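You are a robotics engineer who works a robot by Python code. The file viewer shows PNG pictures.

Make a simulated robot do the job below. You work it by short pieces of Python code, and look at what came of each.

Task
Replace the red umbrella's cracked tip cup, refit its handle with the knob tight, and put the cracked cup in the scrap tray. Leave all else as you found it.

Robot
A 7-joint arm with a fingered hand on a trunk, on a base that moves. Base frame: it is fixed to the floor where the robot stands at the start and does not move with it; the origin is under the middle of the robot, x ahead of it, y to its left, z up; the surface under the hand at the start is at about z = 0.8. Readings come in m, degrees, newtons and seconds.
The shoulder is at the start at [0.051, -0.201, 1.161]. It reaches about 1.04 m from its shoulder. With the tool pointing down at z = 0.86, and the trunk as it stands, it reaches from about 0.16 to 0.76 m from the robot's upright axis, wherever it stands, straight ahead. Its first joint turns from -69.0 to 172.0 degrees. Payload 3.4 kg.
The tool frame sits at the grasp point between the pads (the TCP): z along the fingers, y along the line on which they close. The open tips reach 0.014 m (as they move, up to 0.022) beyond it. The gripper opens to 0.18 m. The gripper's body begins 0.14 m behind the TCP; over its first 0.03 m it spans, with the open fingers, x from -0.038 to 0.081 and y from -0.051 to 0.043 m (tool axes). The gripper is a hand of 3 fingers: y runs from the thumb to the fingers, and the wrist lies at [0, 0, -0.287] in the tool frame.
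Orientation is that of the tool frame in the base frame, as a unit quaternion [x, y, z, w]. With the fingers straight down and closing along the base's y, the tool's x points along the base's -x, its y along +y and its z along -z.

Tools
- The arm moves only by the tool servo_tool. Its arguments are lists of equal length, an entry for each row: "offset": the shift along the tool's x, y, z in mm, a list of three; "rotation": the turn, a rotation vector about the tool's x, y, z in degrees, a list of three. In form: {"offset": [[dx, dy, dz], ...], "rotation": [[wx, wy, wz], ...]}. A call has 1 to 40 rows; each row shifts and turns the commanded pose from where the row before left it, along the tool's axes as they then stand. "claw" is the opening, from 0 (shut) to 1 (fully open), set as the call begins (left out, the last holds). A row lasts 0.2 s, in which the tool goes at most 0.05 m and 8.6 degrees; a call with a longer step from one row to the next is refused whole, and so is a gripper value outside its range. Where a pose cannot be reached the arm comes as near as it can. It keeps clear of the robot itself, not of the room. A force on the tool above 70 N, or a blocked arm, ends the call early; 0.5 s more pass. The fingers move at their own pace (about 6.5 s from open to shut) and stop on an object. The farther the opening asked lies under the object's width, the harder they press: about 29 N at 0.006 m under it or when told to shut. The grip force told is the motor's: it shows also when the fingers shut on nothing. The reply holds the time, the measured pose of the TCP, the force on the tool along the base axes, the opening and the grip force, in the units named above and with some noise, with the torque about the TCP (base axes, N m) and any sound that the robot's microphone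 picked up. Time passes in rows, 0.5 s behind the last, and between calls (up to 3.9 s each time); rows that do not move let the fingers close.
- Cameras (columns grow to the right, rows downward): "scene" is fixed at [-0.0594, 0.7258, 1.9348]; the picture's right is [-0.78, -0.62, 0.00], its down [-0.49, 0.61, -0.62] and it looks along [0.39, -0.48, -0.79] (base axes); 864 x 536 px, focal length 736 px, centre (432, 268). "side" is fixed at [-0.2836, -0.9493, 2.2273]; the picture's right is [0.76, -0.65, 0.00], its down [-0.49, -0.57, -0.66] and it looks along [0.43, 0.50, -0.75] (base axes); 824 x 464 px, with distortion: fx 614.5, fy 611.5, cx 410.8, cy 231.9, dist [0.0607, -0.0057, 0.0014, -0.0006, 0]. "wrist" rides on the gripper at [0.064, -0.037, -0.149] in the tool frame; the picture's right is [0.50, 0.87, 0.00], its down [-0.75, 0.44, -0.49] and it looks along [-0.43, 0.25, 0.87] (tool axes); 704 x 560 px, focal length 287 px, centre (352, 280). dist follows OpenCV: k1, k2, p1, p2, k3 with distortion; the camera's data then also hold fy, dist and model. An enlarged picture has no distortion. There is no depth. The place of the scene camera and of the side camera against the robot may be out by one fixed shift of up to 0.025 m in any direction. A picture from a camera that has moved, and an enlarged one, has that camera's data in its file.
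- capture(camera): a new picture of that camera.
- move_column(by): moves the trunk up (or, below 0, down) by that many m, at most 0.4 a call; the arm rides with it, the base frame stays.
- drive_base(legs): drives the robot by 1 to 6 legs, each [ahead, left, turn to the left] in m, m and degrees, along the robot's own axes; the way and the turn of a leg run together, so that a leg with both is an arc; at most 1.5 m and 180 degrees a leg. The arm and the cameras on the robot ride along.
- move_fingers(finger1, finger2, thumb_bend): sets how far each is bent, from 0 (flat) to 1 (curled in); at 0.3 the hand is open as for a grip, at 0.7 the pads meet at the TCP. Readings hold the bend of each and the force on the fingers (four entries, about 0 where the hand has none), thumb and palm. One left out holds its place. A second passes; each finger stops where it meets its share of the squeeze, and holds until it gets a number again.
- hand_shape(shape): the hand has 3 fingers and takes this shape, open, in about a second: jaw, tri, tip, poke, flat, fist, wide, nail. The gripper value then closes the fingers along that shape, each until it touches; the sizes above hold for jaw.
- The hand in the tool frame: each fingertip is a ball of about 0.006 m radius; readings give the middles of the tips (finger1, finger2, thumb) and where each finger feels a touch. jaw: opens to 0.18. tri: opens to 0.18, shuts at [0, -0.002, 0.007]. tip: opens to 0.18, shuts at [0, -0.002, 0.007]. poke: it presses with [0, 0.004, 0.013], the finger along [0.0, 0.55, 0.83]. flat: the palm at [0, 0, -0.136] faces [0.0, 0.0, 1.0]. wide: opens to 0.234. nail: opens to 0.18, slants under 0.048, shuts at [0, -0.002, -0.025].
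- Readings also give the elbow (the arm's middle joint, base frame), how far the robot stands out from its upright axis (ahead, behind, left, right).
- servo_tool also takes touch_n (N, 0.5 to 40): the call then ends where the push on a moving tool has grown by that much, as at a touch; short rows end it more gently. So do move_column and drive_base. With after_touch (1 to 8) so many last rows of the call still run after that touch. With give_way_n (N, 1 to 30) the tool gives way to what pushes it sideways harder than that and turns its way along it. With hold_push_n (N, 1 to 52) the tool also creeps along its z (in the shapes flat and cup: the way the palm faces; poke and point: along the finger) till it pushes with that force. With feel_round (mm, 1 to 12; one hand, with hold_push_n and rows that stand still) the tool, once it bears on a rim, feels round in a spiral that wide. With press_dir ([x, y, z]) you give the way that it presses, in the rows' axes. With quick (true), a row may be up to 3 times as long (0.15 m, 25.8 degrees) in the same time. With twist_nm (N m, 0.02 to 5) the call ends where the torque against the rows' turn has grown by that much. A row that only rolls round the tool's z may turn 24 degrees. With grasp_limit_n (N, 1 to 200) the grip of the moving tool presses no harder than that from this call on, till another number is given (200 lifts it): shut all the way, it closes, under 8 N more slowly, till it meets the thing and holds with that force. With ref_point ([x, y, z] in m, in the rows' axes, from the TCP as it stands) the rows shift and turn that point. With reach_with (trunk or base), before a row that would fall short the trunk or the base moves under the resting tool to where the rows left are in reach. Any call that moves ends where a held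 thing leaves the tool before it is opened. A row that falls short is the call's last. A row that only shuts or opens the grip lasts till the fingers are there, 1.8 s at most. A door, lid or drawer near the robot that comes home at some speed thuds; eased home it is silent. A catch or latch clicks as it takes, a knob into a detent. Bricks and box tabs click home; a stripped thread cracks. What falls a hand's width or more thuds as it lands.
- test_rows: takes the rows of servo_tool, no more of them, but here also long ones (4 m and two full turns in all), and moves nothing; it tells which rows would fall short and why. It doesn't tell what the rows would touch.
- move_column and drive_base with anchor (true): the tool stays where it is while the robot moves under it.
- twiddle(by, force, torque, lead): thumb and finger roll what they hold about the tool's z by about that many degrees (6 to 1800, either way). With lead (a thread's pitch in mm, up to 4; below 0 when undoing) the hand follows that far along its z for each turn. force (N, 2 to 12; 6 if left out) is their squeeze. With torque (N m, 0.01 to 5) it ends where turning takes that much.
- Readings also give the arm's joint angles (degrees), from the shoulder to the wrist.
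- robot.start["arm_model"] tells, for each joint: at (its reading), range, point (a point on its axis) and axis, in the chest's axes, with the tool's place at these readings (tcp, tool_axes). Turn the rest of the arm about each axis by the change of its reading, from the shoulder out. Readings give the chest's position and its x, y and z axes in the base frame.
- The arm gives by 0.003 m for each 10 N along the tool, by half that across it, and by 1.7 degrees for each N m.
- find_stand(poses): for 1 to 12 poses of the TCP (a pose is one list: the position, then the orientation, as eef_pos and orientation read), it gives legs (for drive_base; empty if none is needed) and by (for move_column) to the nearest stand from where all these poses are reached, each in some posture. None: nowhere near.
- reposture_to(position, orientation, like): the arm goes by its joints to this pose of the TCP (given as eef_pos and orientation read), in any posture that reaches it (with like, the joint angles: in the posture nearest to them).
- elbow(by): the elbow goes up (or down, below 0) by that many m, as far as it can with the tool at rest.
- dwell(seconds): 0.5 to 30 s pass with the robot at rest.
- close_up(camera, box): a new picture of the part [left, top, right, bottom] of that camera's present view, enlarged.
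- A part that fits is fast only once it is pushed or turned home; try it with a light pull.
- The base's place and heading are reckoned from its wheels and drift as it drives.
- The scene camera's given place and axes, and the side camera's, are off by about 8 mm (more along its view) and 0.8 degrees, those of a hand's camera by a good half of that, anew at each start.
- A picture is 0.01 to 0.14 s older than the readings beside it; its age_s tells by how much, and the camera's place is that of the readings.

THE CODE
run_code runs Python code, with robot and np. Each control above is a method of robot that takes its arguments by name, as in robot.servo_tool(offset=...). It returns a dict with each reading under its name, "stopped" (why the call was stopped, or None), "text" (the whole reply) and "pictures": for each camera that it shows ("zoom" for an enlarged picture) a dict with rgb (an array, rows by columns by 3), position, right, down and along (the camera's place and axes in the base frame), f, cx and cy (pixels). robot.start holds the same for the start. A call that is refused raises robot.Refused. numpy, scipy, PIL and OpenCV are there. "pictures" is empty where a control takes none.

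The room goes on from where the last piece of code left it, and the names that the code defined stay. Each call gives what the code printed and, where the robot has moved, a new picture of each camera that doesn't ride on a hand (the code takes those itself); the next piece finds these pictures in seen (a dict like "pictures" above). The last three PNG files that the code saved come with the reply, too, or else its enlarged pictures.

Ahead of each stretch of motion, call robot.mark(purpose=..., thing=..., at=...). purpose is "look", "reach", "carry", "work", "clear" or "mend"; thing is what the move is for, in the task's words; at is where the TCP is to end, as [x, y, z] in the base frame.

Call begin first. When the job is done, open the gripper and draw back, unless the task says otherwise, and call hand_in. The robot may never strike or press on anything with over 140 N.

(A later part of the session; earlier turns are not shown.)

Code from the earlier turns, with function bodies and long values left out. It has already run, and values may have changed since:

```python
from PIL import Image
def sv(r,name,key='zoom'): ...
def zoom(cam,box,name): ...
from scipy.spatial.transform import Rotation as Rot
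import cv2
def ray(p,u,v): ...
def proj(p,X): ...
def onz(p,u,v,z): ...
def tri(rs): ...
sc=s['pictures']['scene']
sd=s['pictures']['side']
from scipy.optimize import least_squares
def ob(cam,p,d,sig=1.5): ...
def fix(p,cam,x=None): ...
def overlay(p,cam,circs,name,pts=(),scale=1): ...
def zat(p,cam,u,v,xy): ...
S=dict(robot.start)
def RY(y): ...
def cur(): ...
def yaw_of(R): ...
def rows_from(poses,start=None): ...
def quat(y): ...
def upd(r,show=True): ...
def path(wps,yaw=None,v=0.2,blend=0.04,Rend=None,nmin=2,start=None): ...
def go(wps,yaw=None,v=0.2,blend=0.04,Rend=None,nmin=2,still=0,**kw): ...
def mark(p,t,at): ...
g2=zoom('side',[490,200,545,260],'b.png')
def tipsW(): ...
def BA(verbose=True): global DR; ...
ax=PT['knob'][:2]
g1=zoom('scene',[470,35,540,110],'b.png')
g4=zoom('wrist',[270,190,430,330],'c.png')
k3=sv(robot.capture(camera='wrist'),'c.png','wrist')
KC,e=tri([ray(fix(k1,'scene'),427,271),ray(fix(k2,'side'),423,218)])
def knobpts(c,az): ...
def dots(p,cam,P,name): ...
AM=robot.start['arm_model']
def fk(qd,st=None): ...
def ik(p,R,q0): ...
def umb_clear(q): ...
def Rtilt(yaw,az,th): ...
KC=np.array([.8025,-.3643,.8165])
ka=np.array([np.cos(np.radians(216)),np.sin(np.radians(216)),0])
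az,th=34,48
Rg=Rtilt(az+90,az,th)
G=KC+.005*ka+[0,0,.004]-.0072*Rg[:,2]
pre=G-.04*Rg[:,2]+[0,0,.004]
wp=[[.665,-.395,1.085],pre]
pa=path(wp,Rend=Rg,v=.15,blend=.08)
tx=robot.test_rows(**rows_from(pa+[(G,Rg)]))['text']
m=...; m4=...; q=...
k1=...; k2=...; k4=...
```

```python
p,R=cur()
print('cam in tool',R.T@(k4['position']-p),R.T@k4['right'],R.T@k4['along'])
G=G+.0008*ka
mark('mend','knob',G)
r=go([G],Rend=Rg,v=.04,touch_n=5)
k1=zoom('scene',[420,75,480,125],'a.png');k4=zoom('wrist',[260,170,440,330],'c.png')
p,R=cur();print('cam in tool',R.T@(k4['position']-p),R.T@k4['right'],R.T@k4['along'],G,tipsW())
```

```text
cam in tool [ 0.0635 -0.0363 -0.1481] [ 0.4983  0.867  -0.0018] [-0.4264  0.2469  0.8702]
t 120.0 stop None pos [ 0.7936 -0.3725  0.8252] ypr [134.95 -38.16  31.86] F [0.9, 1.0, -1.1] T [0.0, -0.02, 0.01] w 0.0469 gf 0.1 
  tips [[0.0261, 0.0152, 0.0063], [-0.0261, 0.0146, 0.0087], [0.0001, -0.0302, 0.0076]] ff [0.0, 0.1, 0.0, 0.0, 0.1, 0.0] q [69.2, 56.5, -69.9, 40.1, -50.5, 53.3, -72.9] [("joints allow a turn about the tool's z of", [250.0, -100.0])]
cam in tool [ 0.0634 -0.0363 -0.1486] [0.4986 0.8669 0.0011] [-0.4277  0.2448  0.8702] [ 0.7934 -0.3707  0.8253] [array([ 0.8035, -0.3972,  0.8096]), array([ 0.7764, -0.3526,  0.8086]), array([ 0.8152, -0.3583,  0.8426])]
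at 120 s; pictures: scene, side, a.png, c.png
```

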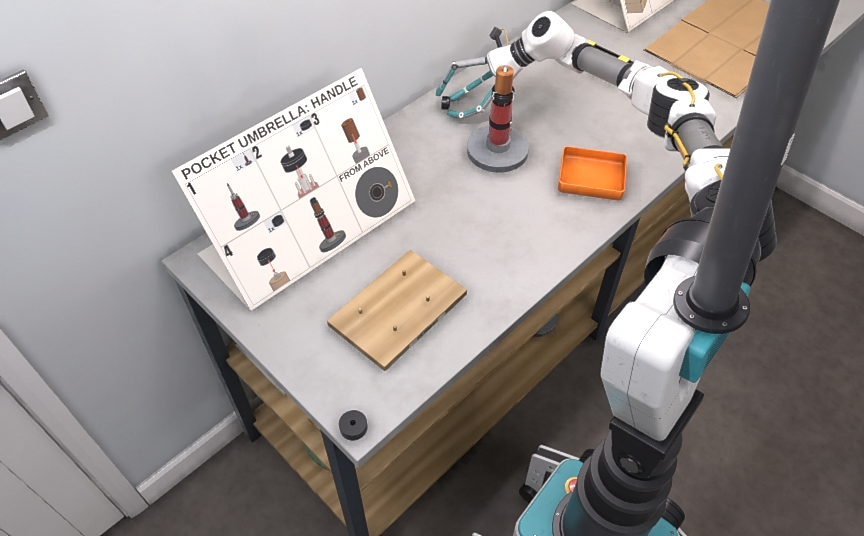

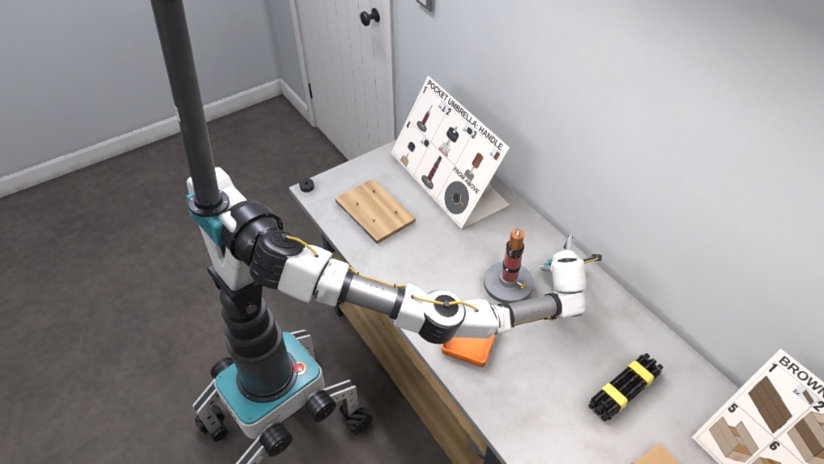

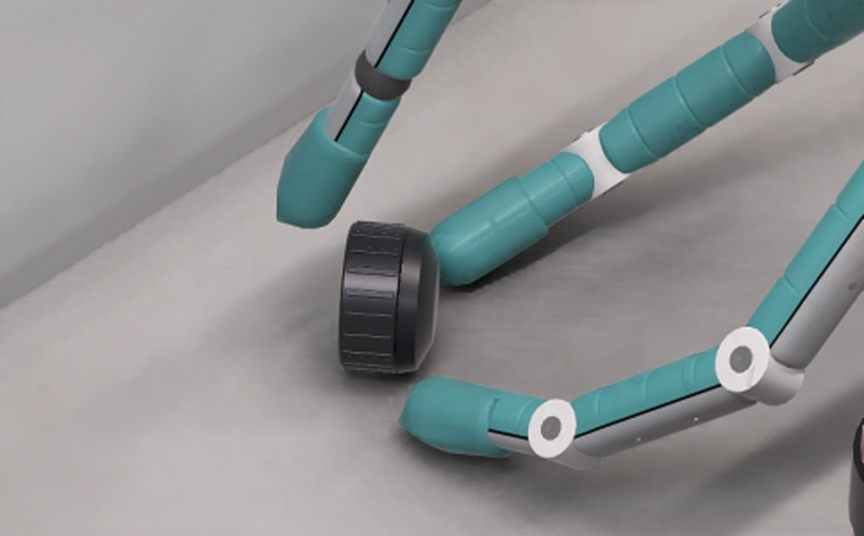

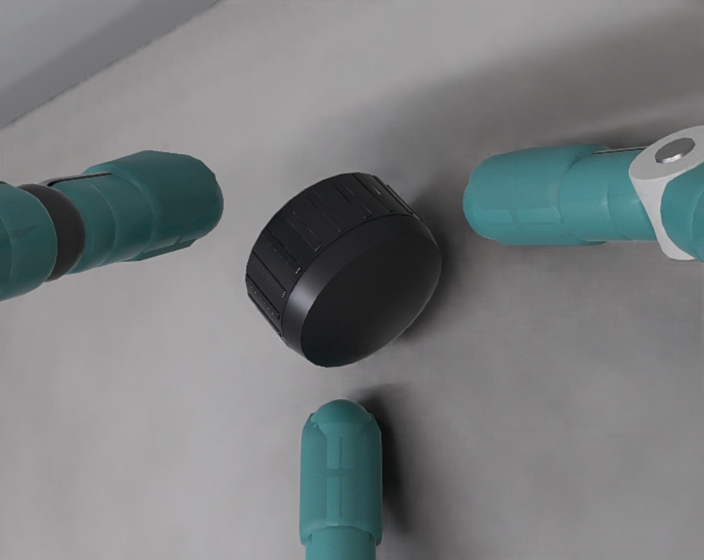

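```python
p,R=cur();G2=p-.0022*ka+.001*np.array([-.588,.809,0])
mark('mend','knob',G2)
r=go([G2],v=.04,nmin=1,claw=0.0,grasp_limit_n=3,still=8)
k1=zoom('scene',[420,75,480,125],'a.png');k4=zoom('wrist',[260,170,440,330],'c.png')
```

```text
t 122.0 stop None pos [ 0.7965 -0.3695  0.8242] ypr [134.95 -38.16  31.86] F [0.3, -0.1, -0.9] T [-0.01, 0.01, 0.01] w 0.0307 gf 3.3 
  tips [[0.02, 0.0119, 0.0063], [-0.0173, 0.0103, 0.007], [0.0001, -0.0203, 0.0071]] ff [2.9, 2.9, 0.0, 0.1, 2.7, 0.1] q [69.4, 56.2, -70.0, 40.0, -50.7, 53.1, -72.8] [('mean force', [0.06, -0.08, -0.08]), ('touch', [[0.0158, 0.0088, 0.0071], [-0.0128, 0.0091, 0.0082], [0.0004, -0.0155, 0.0072]]), ("joints allow a turn about the tool's z of", [250.0, -100.0])]
at 122 s; pictures: scene, side, a.png, c.png
```

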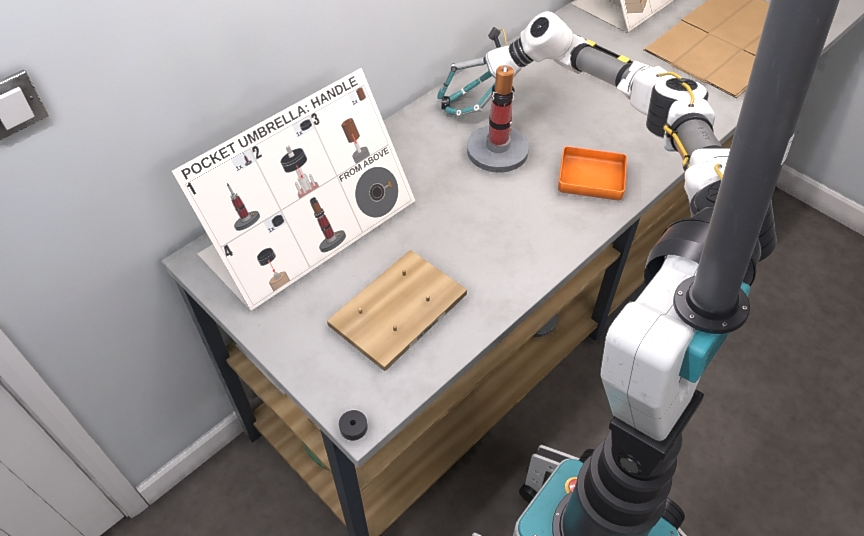

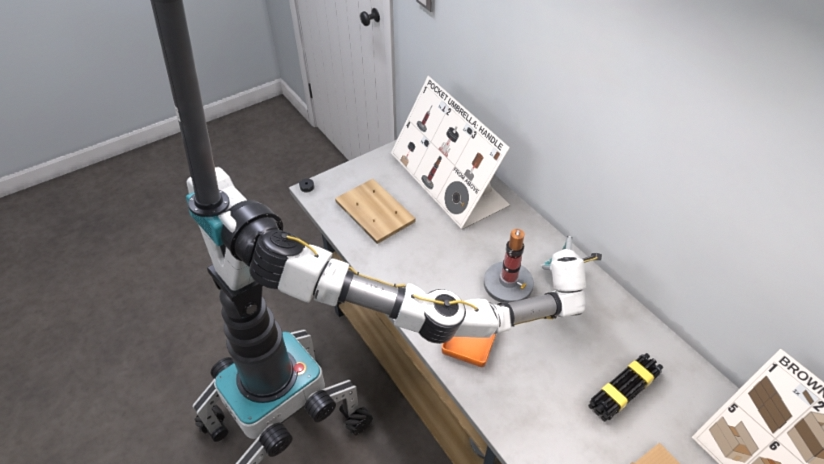

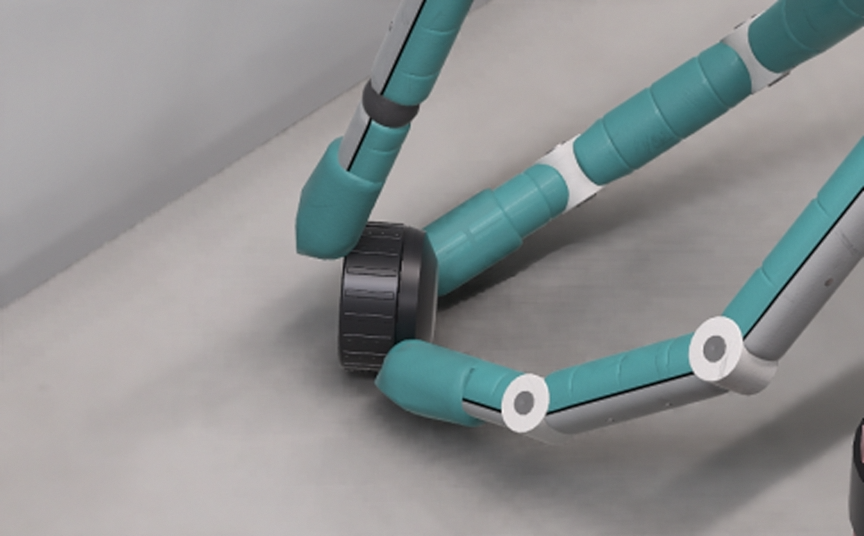

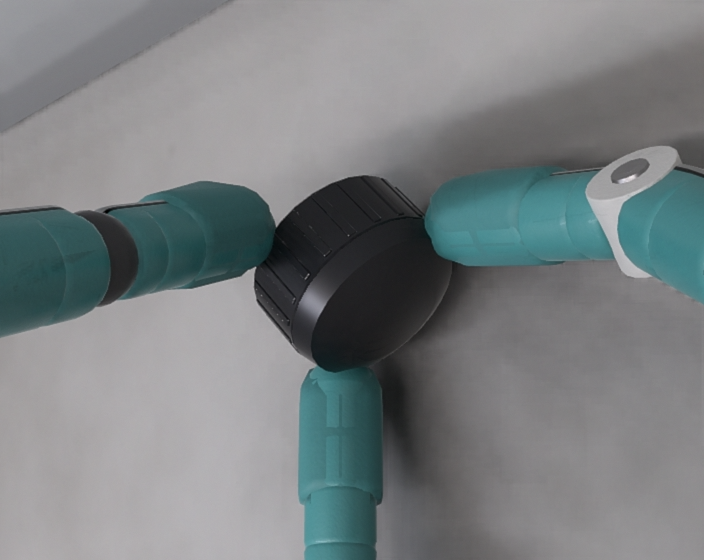

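```python
KS=np.array([.54,-.52])
p,R=cur()
KinT=(R.T@(KC+.0008*ka-p),R.T@ka)
mark('mend','knob',[*KS,.828])
r=go([p+[-.006,-.004,.014]],v=.025,claw=0.0,grasp_limit_n=3)
k4=zoom('wrist',[260,170,440,330],'c.png')
Re=Rtilt(124,34,-10)
wp=[[.68,-.46,.85],[*KS,.84]]
pa=path(wp,Rend=Re,v=.08,blend=.08)
tx=robot.test_rows(**rows_from(pa))['text'];print(tx,len(pa))
q=np.array(S['joint angles']);m=1;m4=180
for p,R in pa:
    q=ik(p,R,q);m=min(m,*umb_clear(q).values());m4=min(m4,q[3])
print(m,m4,q,KinT)
```

```text
t 123.5 stop None pos [ 0.79   -0.3729  0.8377] ypr [134.95 -38.16  31.86] F [0.1, 0.1, -0.4] T [0.02, -0.01, -0.04] w 0.0308 gf 3.3 
  tips [[0.02, 0.0119, 0.0063], [-0.0173, 0.0103, 0.007], [0.0001, -0.0203, 0.0071]] ff [3.0, 3.0, 0.0, 0.0, 2.7, 0.0] q [71.5, 58.4, -73.6, 42.7, -48.7, 52.7, -71.8] [('touch', [[0.0162, 0.0085, 0.007], [-0.013, 0.0092, 0.0079], [0.0008, -0.0151, 0.0073]]), ("joints allow a turn about the tool's z of", [250.0, -100.0])]
every row is in reach
fingertips at the last pose, as now bent (base frame): [[0.539, -0.545, 0.837], [0.52, -0.512, 0.837], [0.554, -0.51, 0.831]] 28
0.049 40.09712463256565 [ 97.9132  67.1544 -97.7849  51.5706 -93.3613  92.0571 -49.6035] (array([-0.0009,  0.001 ,  0.0104]), array([ 0.0394,  0.6672, -0.7438]))
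at 123 s; pictures: scene, side, c.png
```

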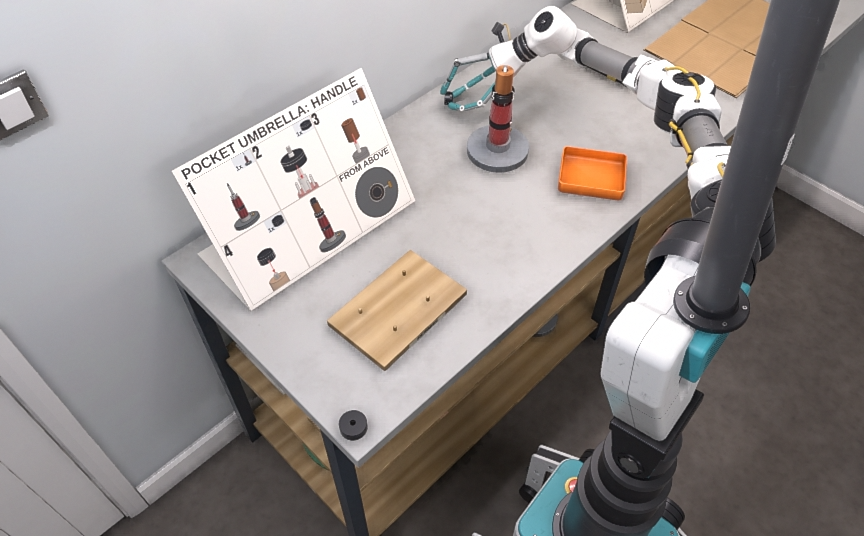

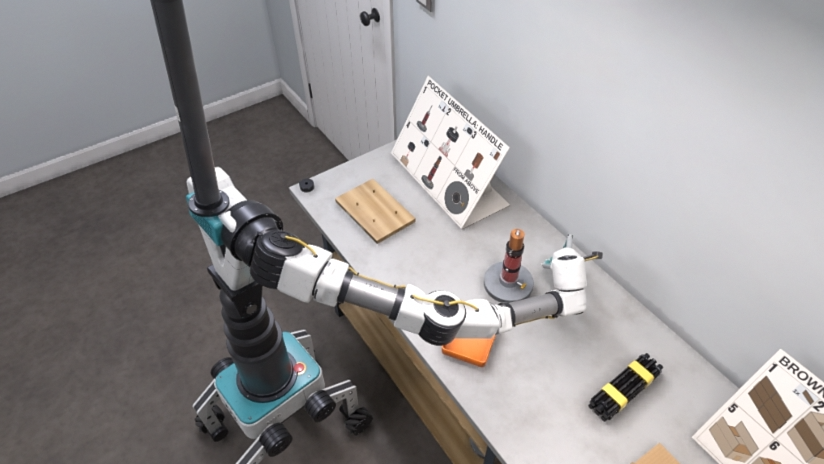

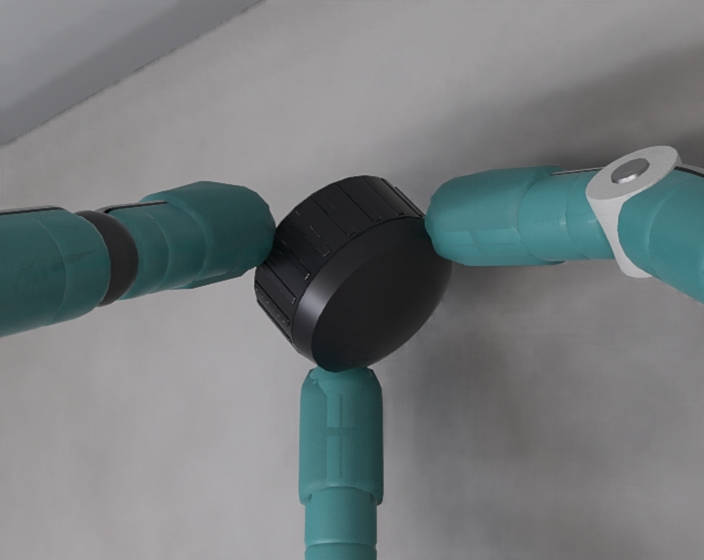

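```python
Re=Rtilt(124,34,-13)
wp=[[.68,-.46,.85],[*KS,.843],[*KS,.829]]
tx=robot.test_rows(**rows_from(path(wp,Rend=Re,v=.08,blend=[.08,.03])))['text'];print(tx)
if tx.startswith('every'):
    mark('mend','knob',[*KS,.823])
    r=go(wp,Rend=Re,v=.08,blend=[.08,.03],claw=0.0,grasp_limit_n=3)
    if not r['stopped']:
        p=cur()[0];r=go([[p[0],p[1],.8225]],v=.008,touch_n=2,claw=0.0,grasp_limit_n=3,still=3)
def zat3(cam,X,w,name):
    base={'scene':sc,'side':sd}[cam];u,v=proj(fix(base,cam),X);h=w*.62
    return zoom(cam,[float(u-w/2),float(max(0,v-h/2)),float(u+w/2),float(max(0,v-h/2)+h)],name)
k1=zat3('scene',[*KS,.815],70,'a.png');k2=zat3('side',[*KS,.815],70,'b.png');k4=zoom('wrist',[260,170,440,330],'c.png')
```

```text
every row is in reach
fingertips at the last pose, as now bent (base frame): [[0.539, -0.545, 0.827], [0.519, -0.512, 0.826], [0.554, -0.511, 0.82]]
t 129.6 stop None pos [ 0.538  -0.5203  0.831 ] ypr [124.89  10.78  -7.49] F [0.3, 0.1, 1.0] T [0.02, 0.01, -0.03] w 0.0311 gf 2.8 
  tips [[0.0209, 0.0125, 0.006], [-0.0173, 0.0103, 0.007], [0.0001, -0.0203, 0.0071]] ff [2.9, 2.7, 0.0, 0.0, 2.2, 0.0] q [97.0, 66.1, -96.8, 52.1, -96.2, 94.0, -48.2] [('touch', [[0.0157, 0.0086, 0.006], [-0.0138, 0.0086, 0.0082], [0.0001, -0.0161, 0.0074]]), ("joints allow a turn about the tool's z of", [220.0, -120.0])]
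t 132.1 stop stopped in row 10: the force on the tool changed by as much as was asked; the commanded pose now lies on the row's line, as far along as the tool got pos [ 0.5408 -0.5206  0.8238] ypr [124.87  10.99  -7.64] F [-0.7, 0.1, 0.9] T [0.02, 0.03, -0.01] w 0.0317 gf 3.0 
  tips [[0.0198, 0.0104, 0.006], [-0.0173, 0.0103, 0.007], [0.0001, -0.0203, 0.0071]] ff [2.9, 3.3, 0.0, 0.0, 2.2, 0.1] q [96.0, 65.5, -96.8, 51.1, -96.0, 93.1, -48.4] [('mean force', [0.06, 0.31, 2.22]), ('touch', [[0.0157, 0.009, 0.0062], [-0.0142, 0.0092, 0.0072], [-0.0001, -0.016, 0.0074]]), ("joints allow a turn about the tool's z of", [220.0, -120.0]), ('stopped in row 10', "the force on the tool changed by as much as was asked; the commanded pose now lies on the row's line, as far along as the tool got")]
at 132 s; pictures: scene, side, a.png, b.png, c.png
```

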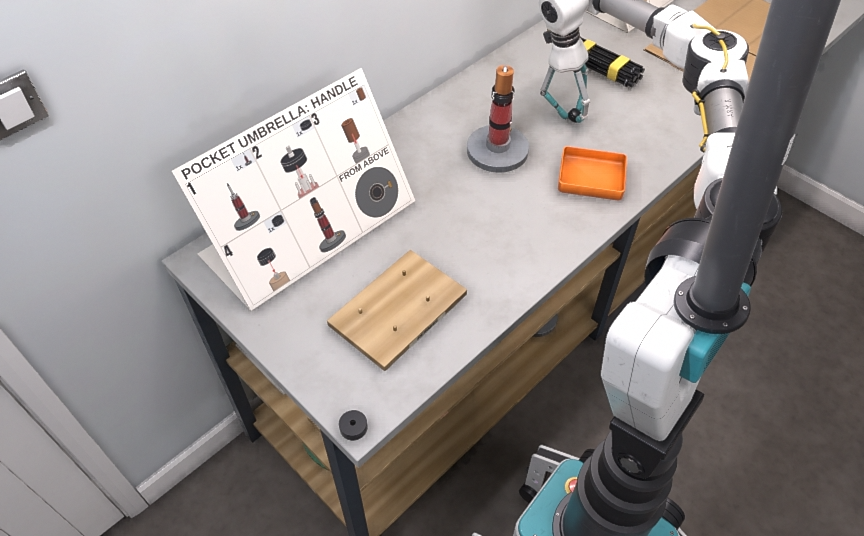

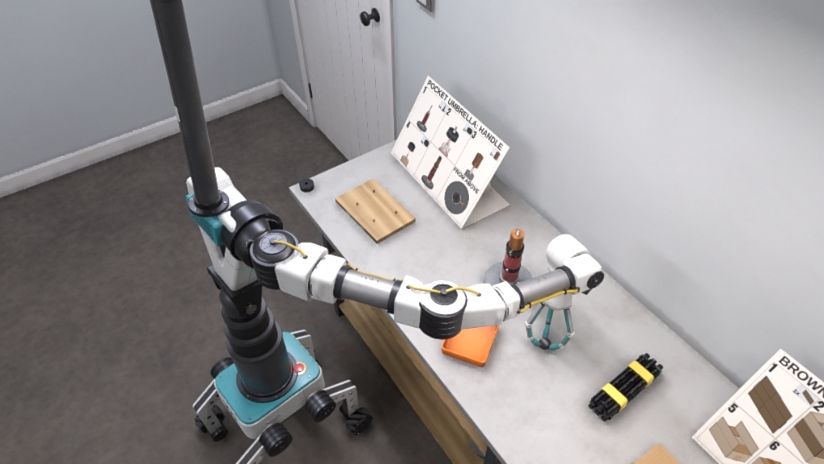

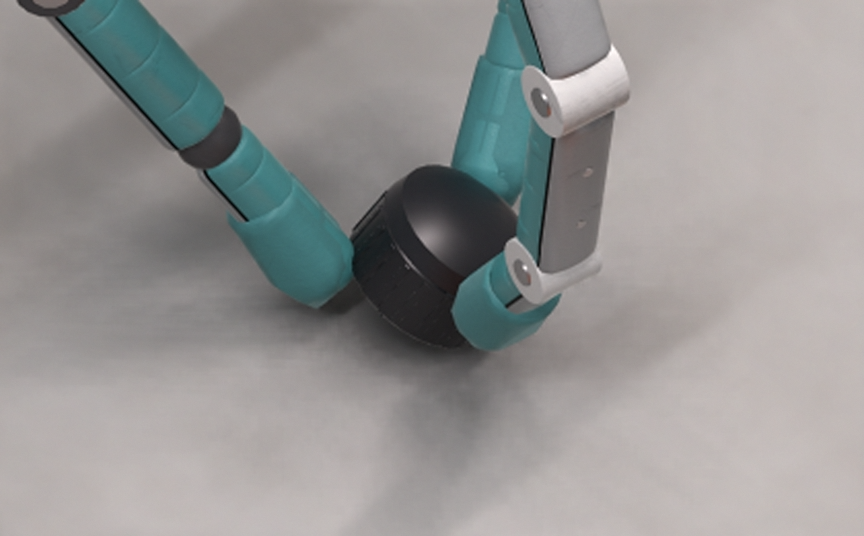

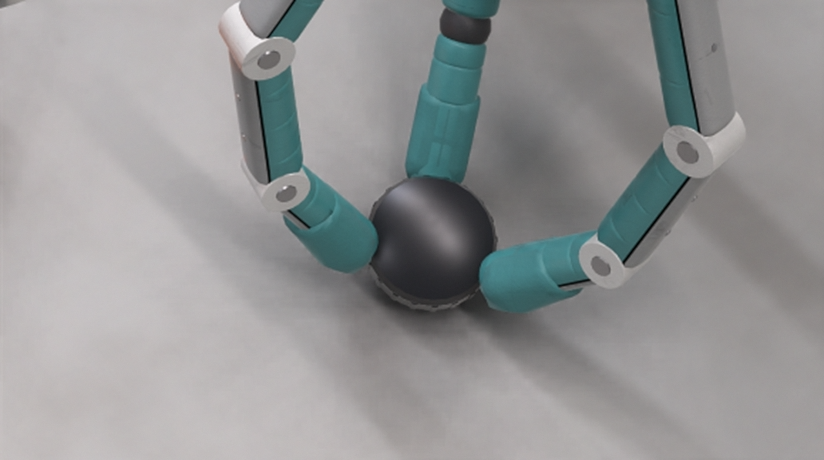

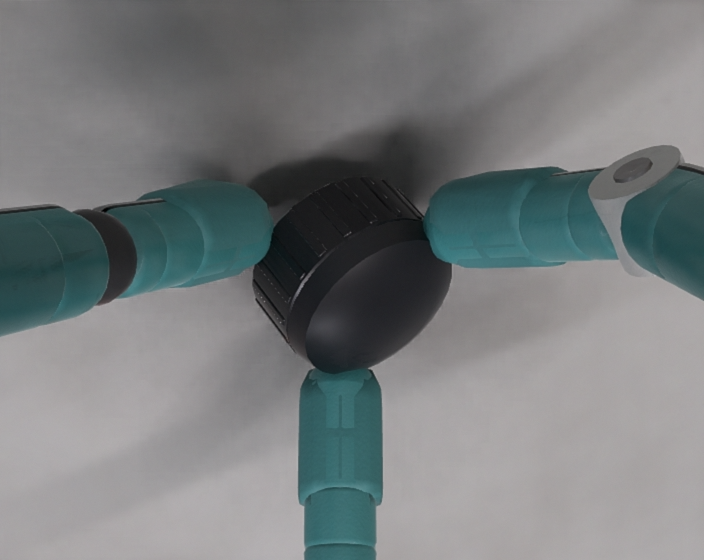

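```python
def hold(n=1,**kw): return upd(robot.servo_tool(offset=[[0,0,0]]*n,rotation=[[0,0,0]]*n,**kw))
mark('mend','knob',cur()[0])
r=hold(1,claw=.31)
k1=zat3('scene',[*KS,.815],70,'a.png');k2=zat3('side',[*KS,.815],70,'b.png');k4=zoom('wrist',[260,170,440,330],'c.png')
```

```text
t 133.5 stop None pos [ 0.541  -0.5207  0.8235] ypr [124.9   10.88  -7.44] F [-0.4, 0.6, 0.5] T [0.05, 0.0, -0.01] w 0.0549 gf 0.1 
  tips [[0.0283, 0.0166, 0.0073], [-0.0297, 0.0175, 0.007], [-0.0003, -0.0339, 0.0074]] ff [0.0, 0.0, 0.1, 0.1, 0.0, 0.0] q [96.0, 65.5, -96.8, 51.2, -96.0, 93.0, -48.4] [('mean force', [-0.11, 0.3, 0.58]), ("joints allow a turn about the tool's z of", [220.0, -120.0])]
at 134 s; pictures: scene, side, a.png, b.png, c.png
```

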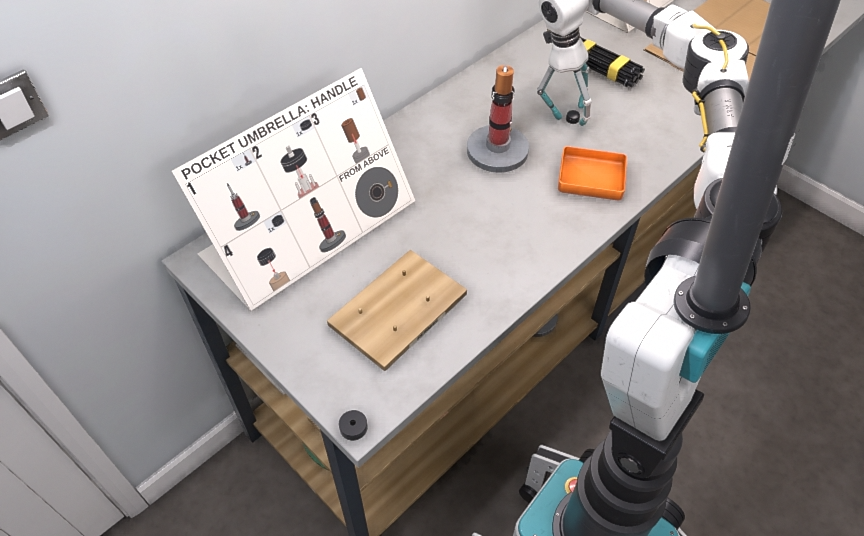

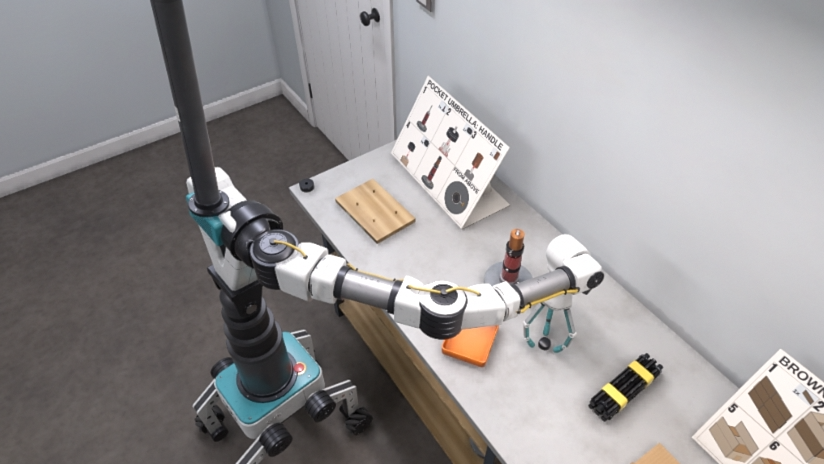

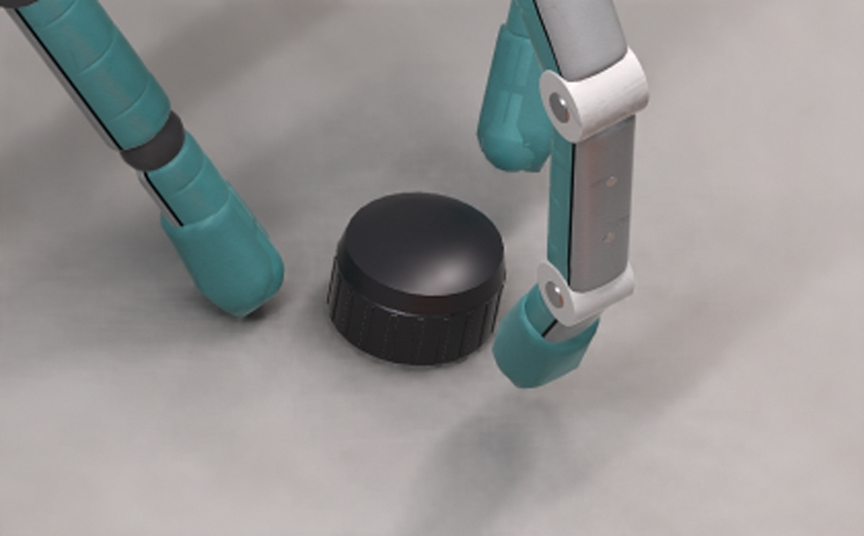

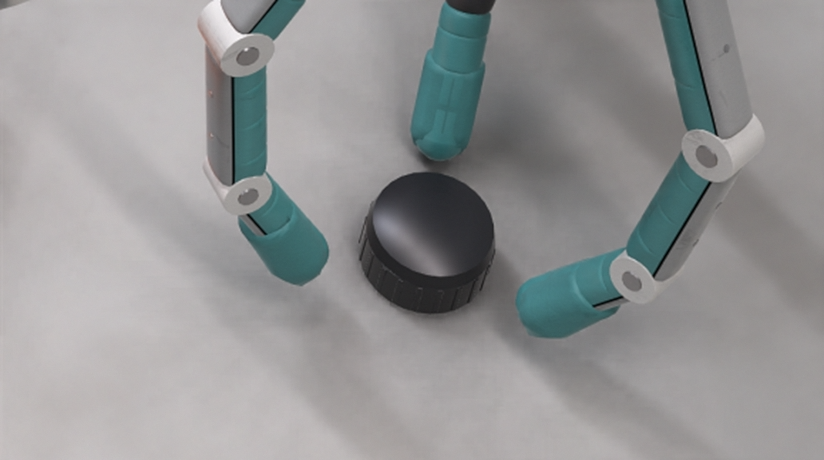

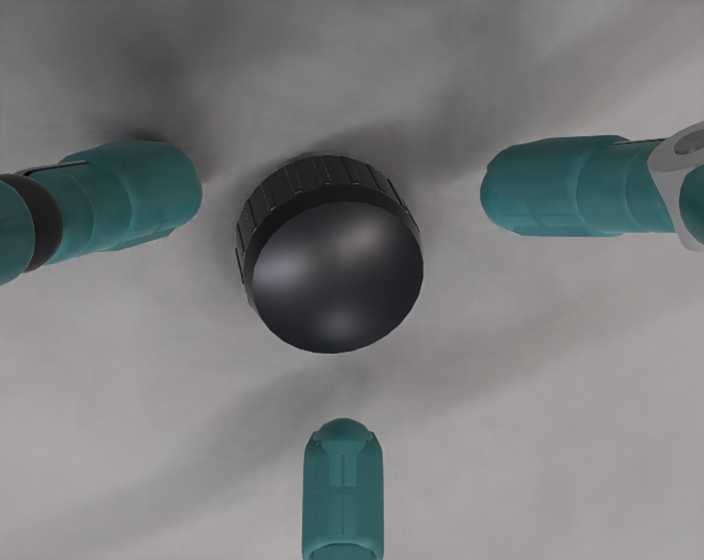

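```python
KN_top=tri([ray(fix(k1,'scene'),424,244),ray(fix(k2,'side'),433,224),ray(fix(k4,'wrist'),338,277)]);print(KN_top)
wp=[[.545,-.515,1.07],[*ax,1.105],[*ax,1.015]]
pa=path(wp,20,v=.2,blend=[.12,.045])
tx=robot.test_rows(**rows_from(pa))['text'];print(tx,len(pa))
print([(round(float(np.linalg.norm(p[:2]-ax)),3),round(p[2],3)) for p,R in pa])
if tx.startswith('every'):
    mark('reach','handle',[*ax,1.015])
    r=go(wp,20,v=.17,blend=[.12,.045],claw=.31,still=2)
def look(zs,zc=1.03,wbox=[260,170,440,330]):
    global g1,g2,g4
    g1=zat3('scene',[*ax,zc],110,'a.png');g2=zat3('side',[*ax,zc],90,'b.png');g4=zoom('wrist',wbox,'c.png')
    if zs is not None:
        overlay(g1,'scene',zs,'a.png',tipsW());overlay(g2,'side',zs,'b.png',tipsW());overlay(g4,'wrist',zs,'c.png',tipsW(),scale=1.5)
look([(*ax,1.023,.018),(*ax,1.0333,.003),(*ax,.9765,.0237)],1.01)
```

```text
(array([ 0.5428, -0.5213,  0.8189]), [np.float64(0.000542610873089665), np.float64(0.00035944328719718306), np.float64(0.0007776075804863374)])
every row is in reach
fingertips at the last pose, as now bent (base frame): [[0.581, -0.317, 1.007], [0.636, -0.296, 1.007], [0.626, -0.355, 1.008]] 20
[(0.211, np.float64(0.827)), (0.211, np.float64(0.837)), (0.21, np.float64(0.853)), (0.21, np.float64(0.875)), (0.209, np.float64(0.9)), (0.208, np.float64(0.929)), (0.207, np.float64(0.962)), (0.202, np.float64(0.996)), (0.189, np.float64(1.029)), (0.167, np.float64(1.058)), (0.136, np.float64(1.078)), (0.102, np.float64(1.088)), (0.068, np.float64(1.093)), (0.036, np.float64(1.098)), (0.009, np.float64(1.09)), (0.0, np.float64(1.066)), (0.0, np.float64(1.045)), (0.0, np.float64(1.029)), (0.0, np.float64(1.019)), (0.0, np.float64(1.015))]
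t 138.4 stop None pos [ 0.6137 -0.3224  1.0154] ypr [20.04 -0.15 -0.21] F [0.0, 0.1, -0.1] T [0.01, -0.01, -0.02] w 0.0552 gf 0.1 
  tips [[0.0283, 0.0166, 0.0073], [-0.0297, 0.0175, 0.007], [-0.0003, -0.0339, 0.0074]] ff [0.1, 0.0, 0.0, 0.1, 0.2, 0.1] q [115.0, 58.4, -96.7, 66.4, -85.3, 102.3, 77.8] [('mean force', [-0.03, 0.55, 0.24]), ("joints allow a turn about the tool's z of", [90.0, -240.0])]
at 138 s; pictures: scene, side, a.png, b.png, c.png
```

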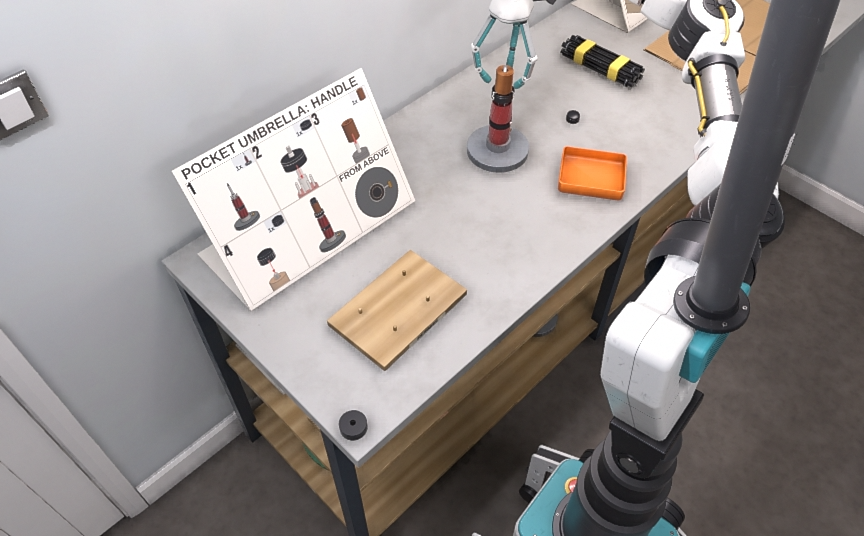

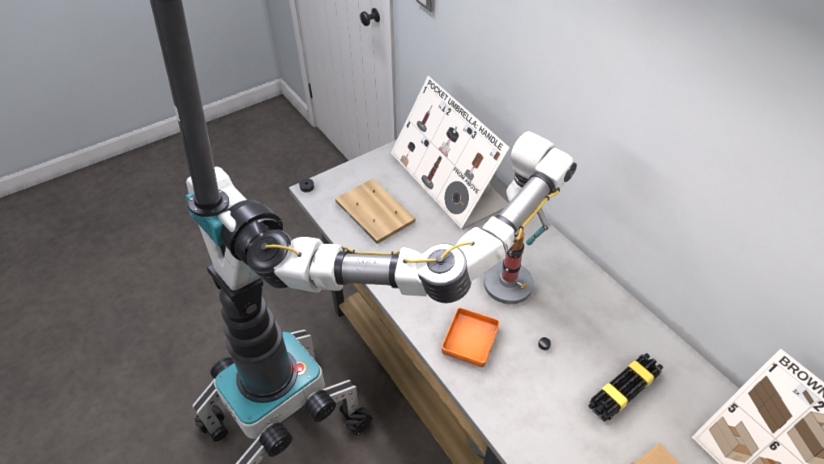

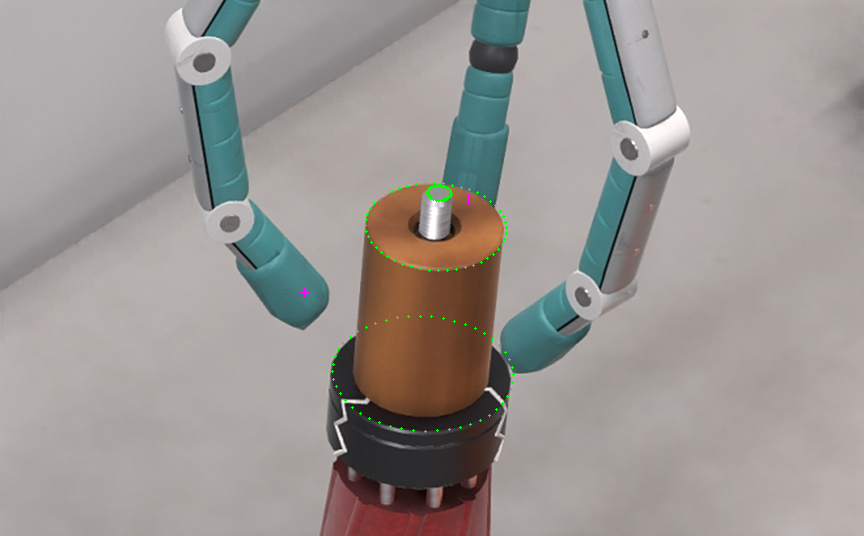

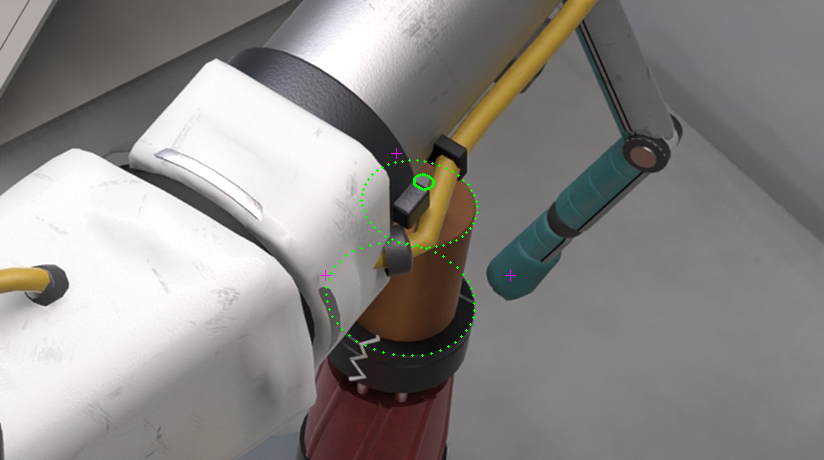

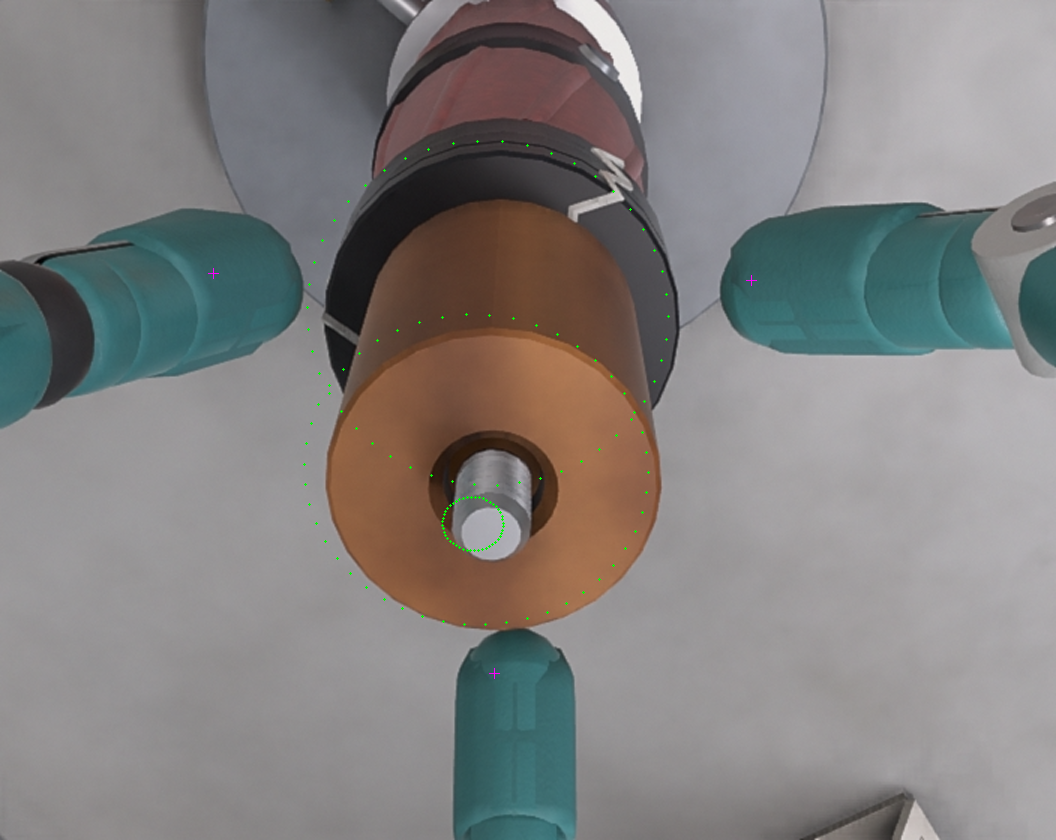

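```python
for i in range(4):
    w=robot.capture(camera='wrist')['pictures']['wrist'];p,R=cur();print(R.T@(w['position']-p),R.T@w['right'],R.T@w['along'],w['age_s'])
g4=zoom('wrist',[260,170,440,330],'c.png');print(R.T@(g4['position']-p))
overlay(g4,'wrist',[(*ax,1.023,.018),(*ax,1.0333,.003),(*ax,.9765,.0237)],'c.png',tipsW(),scale=1.5)
```

```text
[ 0.0631 -0.0342 -0.1478] [ 0.5003  0.8658 -0.0011] [-0.426   0.2472  0.8703] 0.04
[ 0.0631 -0.0342 -0.1478] [ 0.5003  0.8658 -0.0011] [-0.426   0.2472  0.8703] 0.04
[ 0.0631 -0.0342 -0.1478] [ 0.5003  0.8658 -0.0011] [-0.426   0.2472  0.8703] 0.04
[ 0.0631 -0.0342 -0.1478] [ 0.5003  0.8658 -0.0011] [-0.426   0.2472  0.8703] 0.04
[ 0.0631 -0.0342 -0.1478]
at 138 s; pictures: c.png
```

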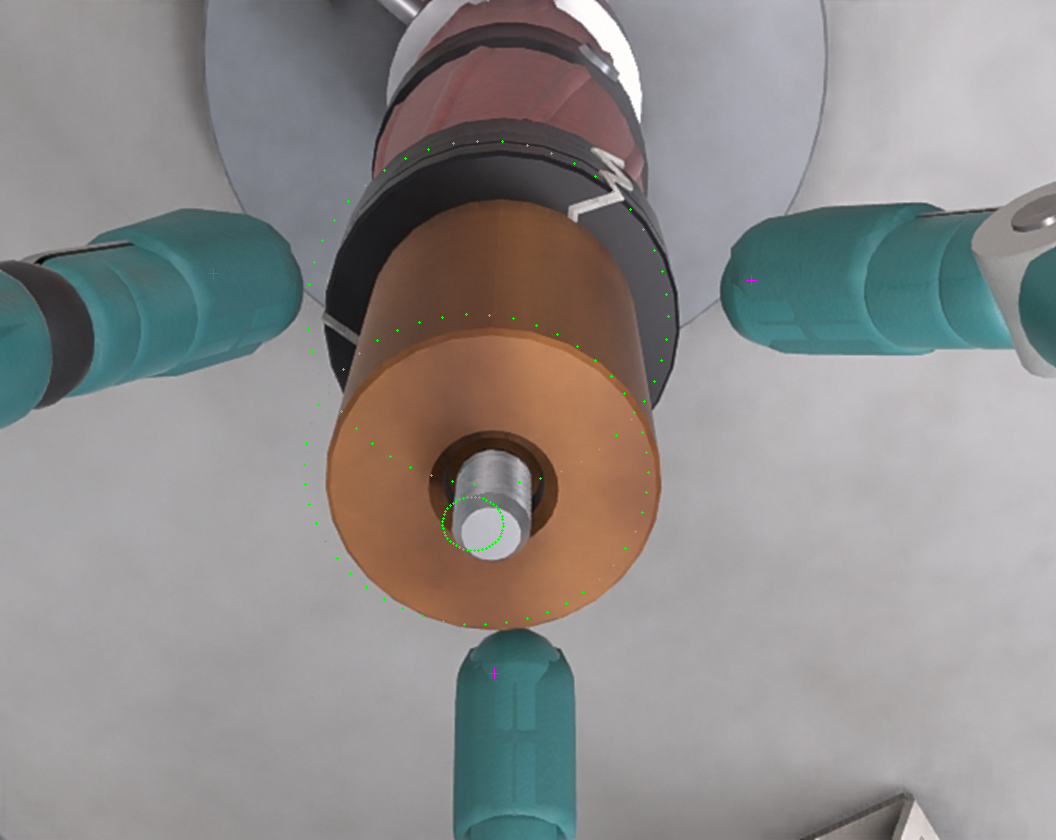

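```python
CP=np.array([.0637,-.0368,-.1486]);cr=np.array([.5,.8660,0]);ca=np.array([-.4275,.2468,.8697]);ca/=np.linalg.norm(ca);cd=np.cross(ca,cr)
def rigid(w,pose=None):
    p,R=cur() if pose is None else pose;q=dict(w);q.update(position=p+R@CP,right=R@cr,down=R@cd,along=R@ca);return q
def pose_from(w):
    R=np.stack([w['right'],w['down'],w['along']],1)@np.stack([cr,cd,ca],1).T
    return w['position']-R@CP,R
def look(zs,zc=1.03,wbox=[260,170,440,330],xy=None):
    global g1,g2,g4
    xy=ax if xy is None else xy
    g1=zat3('scene',[*xy,zc],110,'a.png');g2=zat3('side',[*xy,zc],90,'b.png');g4=zoom('wrist',wbox,'c.png')
    print('pose from picture',pose_from(g4)[0],'sway',(pose_from(g4)[0]-cur()[0])*1000)
    if zs is not None:
        overlay(g1,'scene',zs,'a.png',tipsW());overlay(g2,'side',zs,'b.png',tipsW());overlay(rigid(g4),'wrist',zs,'c.png',tipsW(),scale=1.5)
mark('reach','handle',[*ax,1.015])
r=hold(4,claw=0.0,grasp_limit_n=5)
look([(*ax,1.023,.018),(*ax,1.0333,.003),(*ax,.9765,.0237)],1.01)
```

```text
t 140.4 stop None pos [ 0.6137 -0.3214  1.0155] ypr [20.04 -0.15 -0.21] F [1.4, -0.5, 0.5] T [0.0, -0.01, 0.01] w 0.0308 gf 4.0 
  tips [[0.0182, 0.0104, 0.0069], [-0.0187, 0.0113, 0.0085], [0.0001, -0.0218, 0.0077]] ff [2.6, 3.9, 0.1, 0.1, 4.4, 0.0] q [115.1, 58.5, -96.7, 66.4, -85.3, 102.3, 77.6] [('mean force', [0.43, -0.14, 0.14]), ('touch', [[0.0148, 0.0075, 0.0076], [-0.0159, 0.0083, 0.0086], [0.0013, -0.0176, 0.0069]]), ("joints allow a turn about the tool's z of", [90.0, -240.0])]
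pose from picture [ 0.6131 -0.3214  1.0162] sway [-0.5696  0.0306  0.7024]
at 140 s; pictures: scene, side, a.png, b.png, c.png
```

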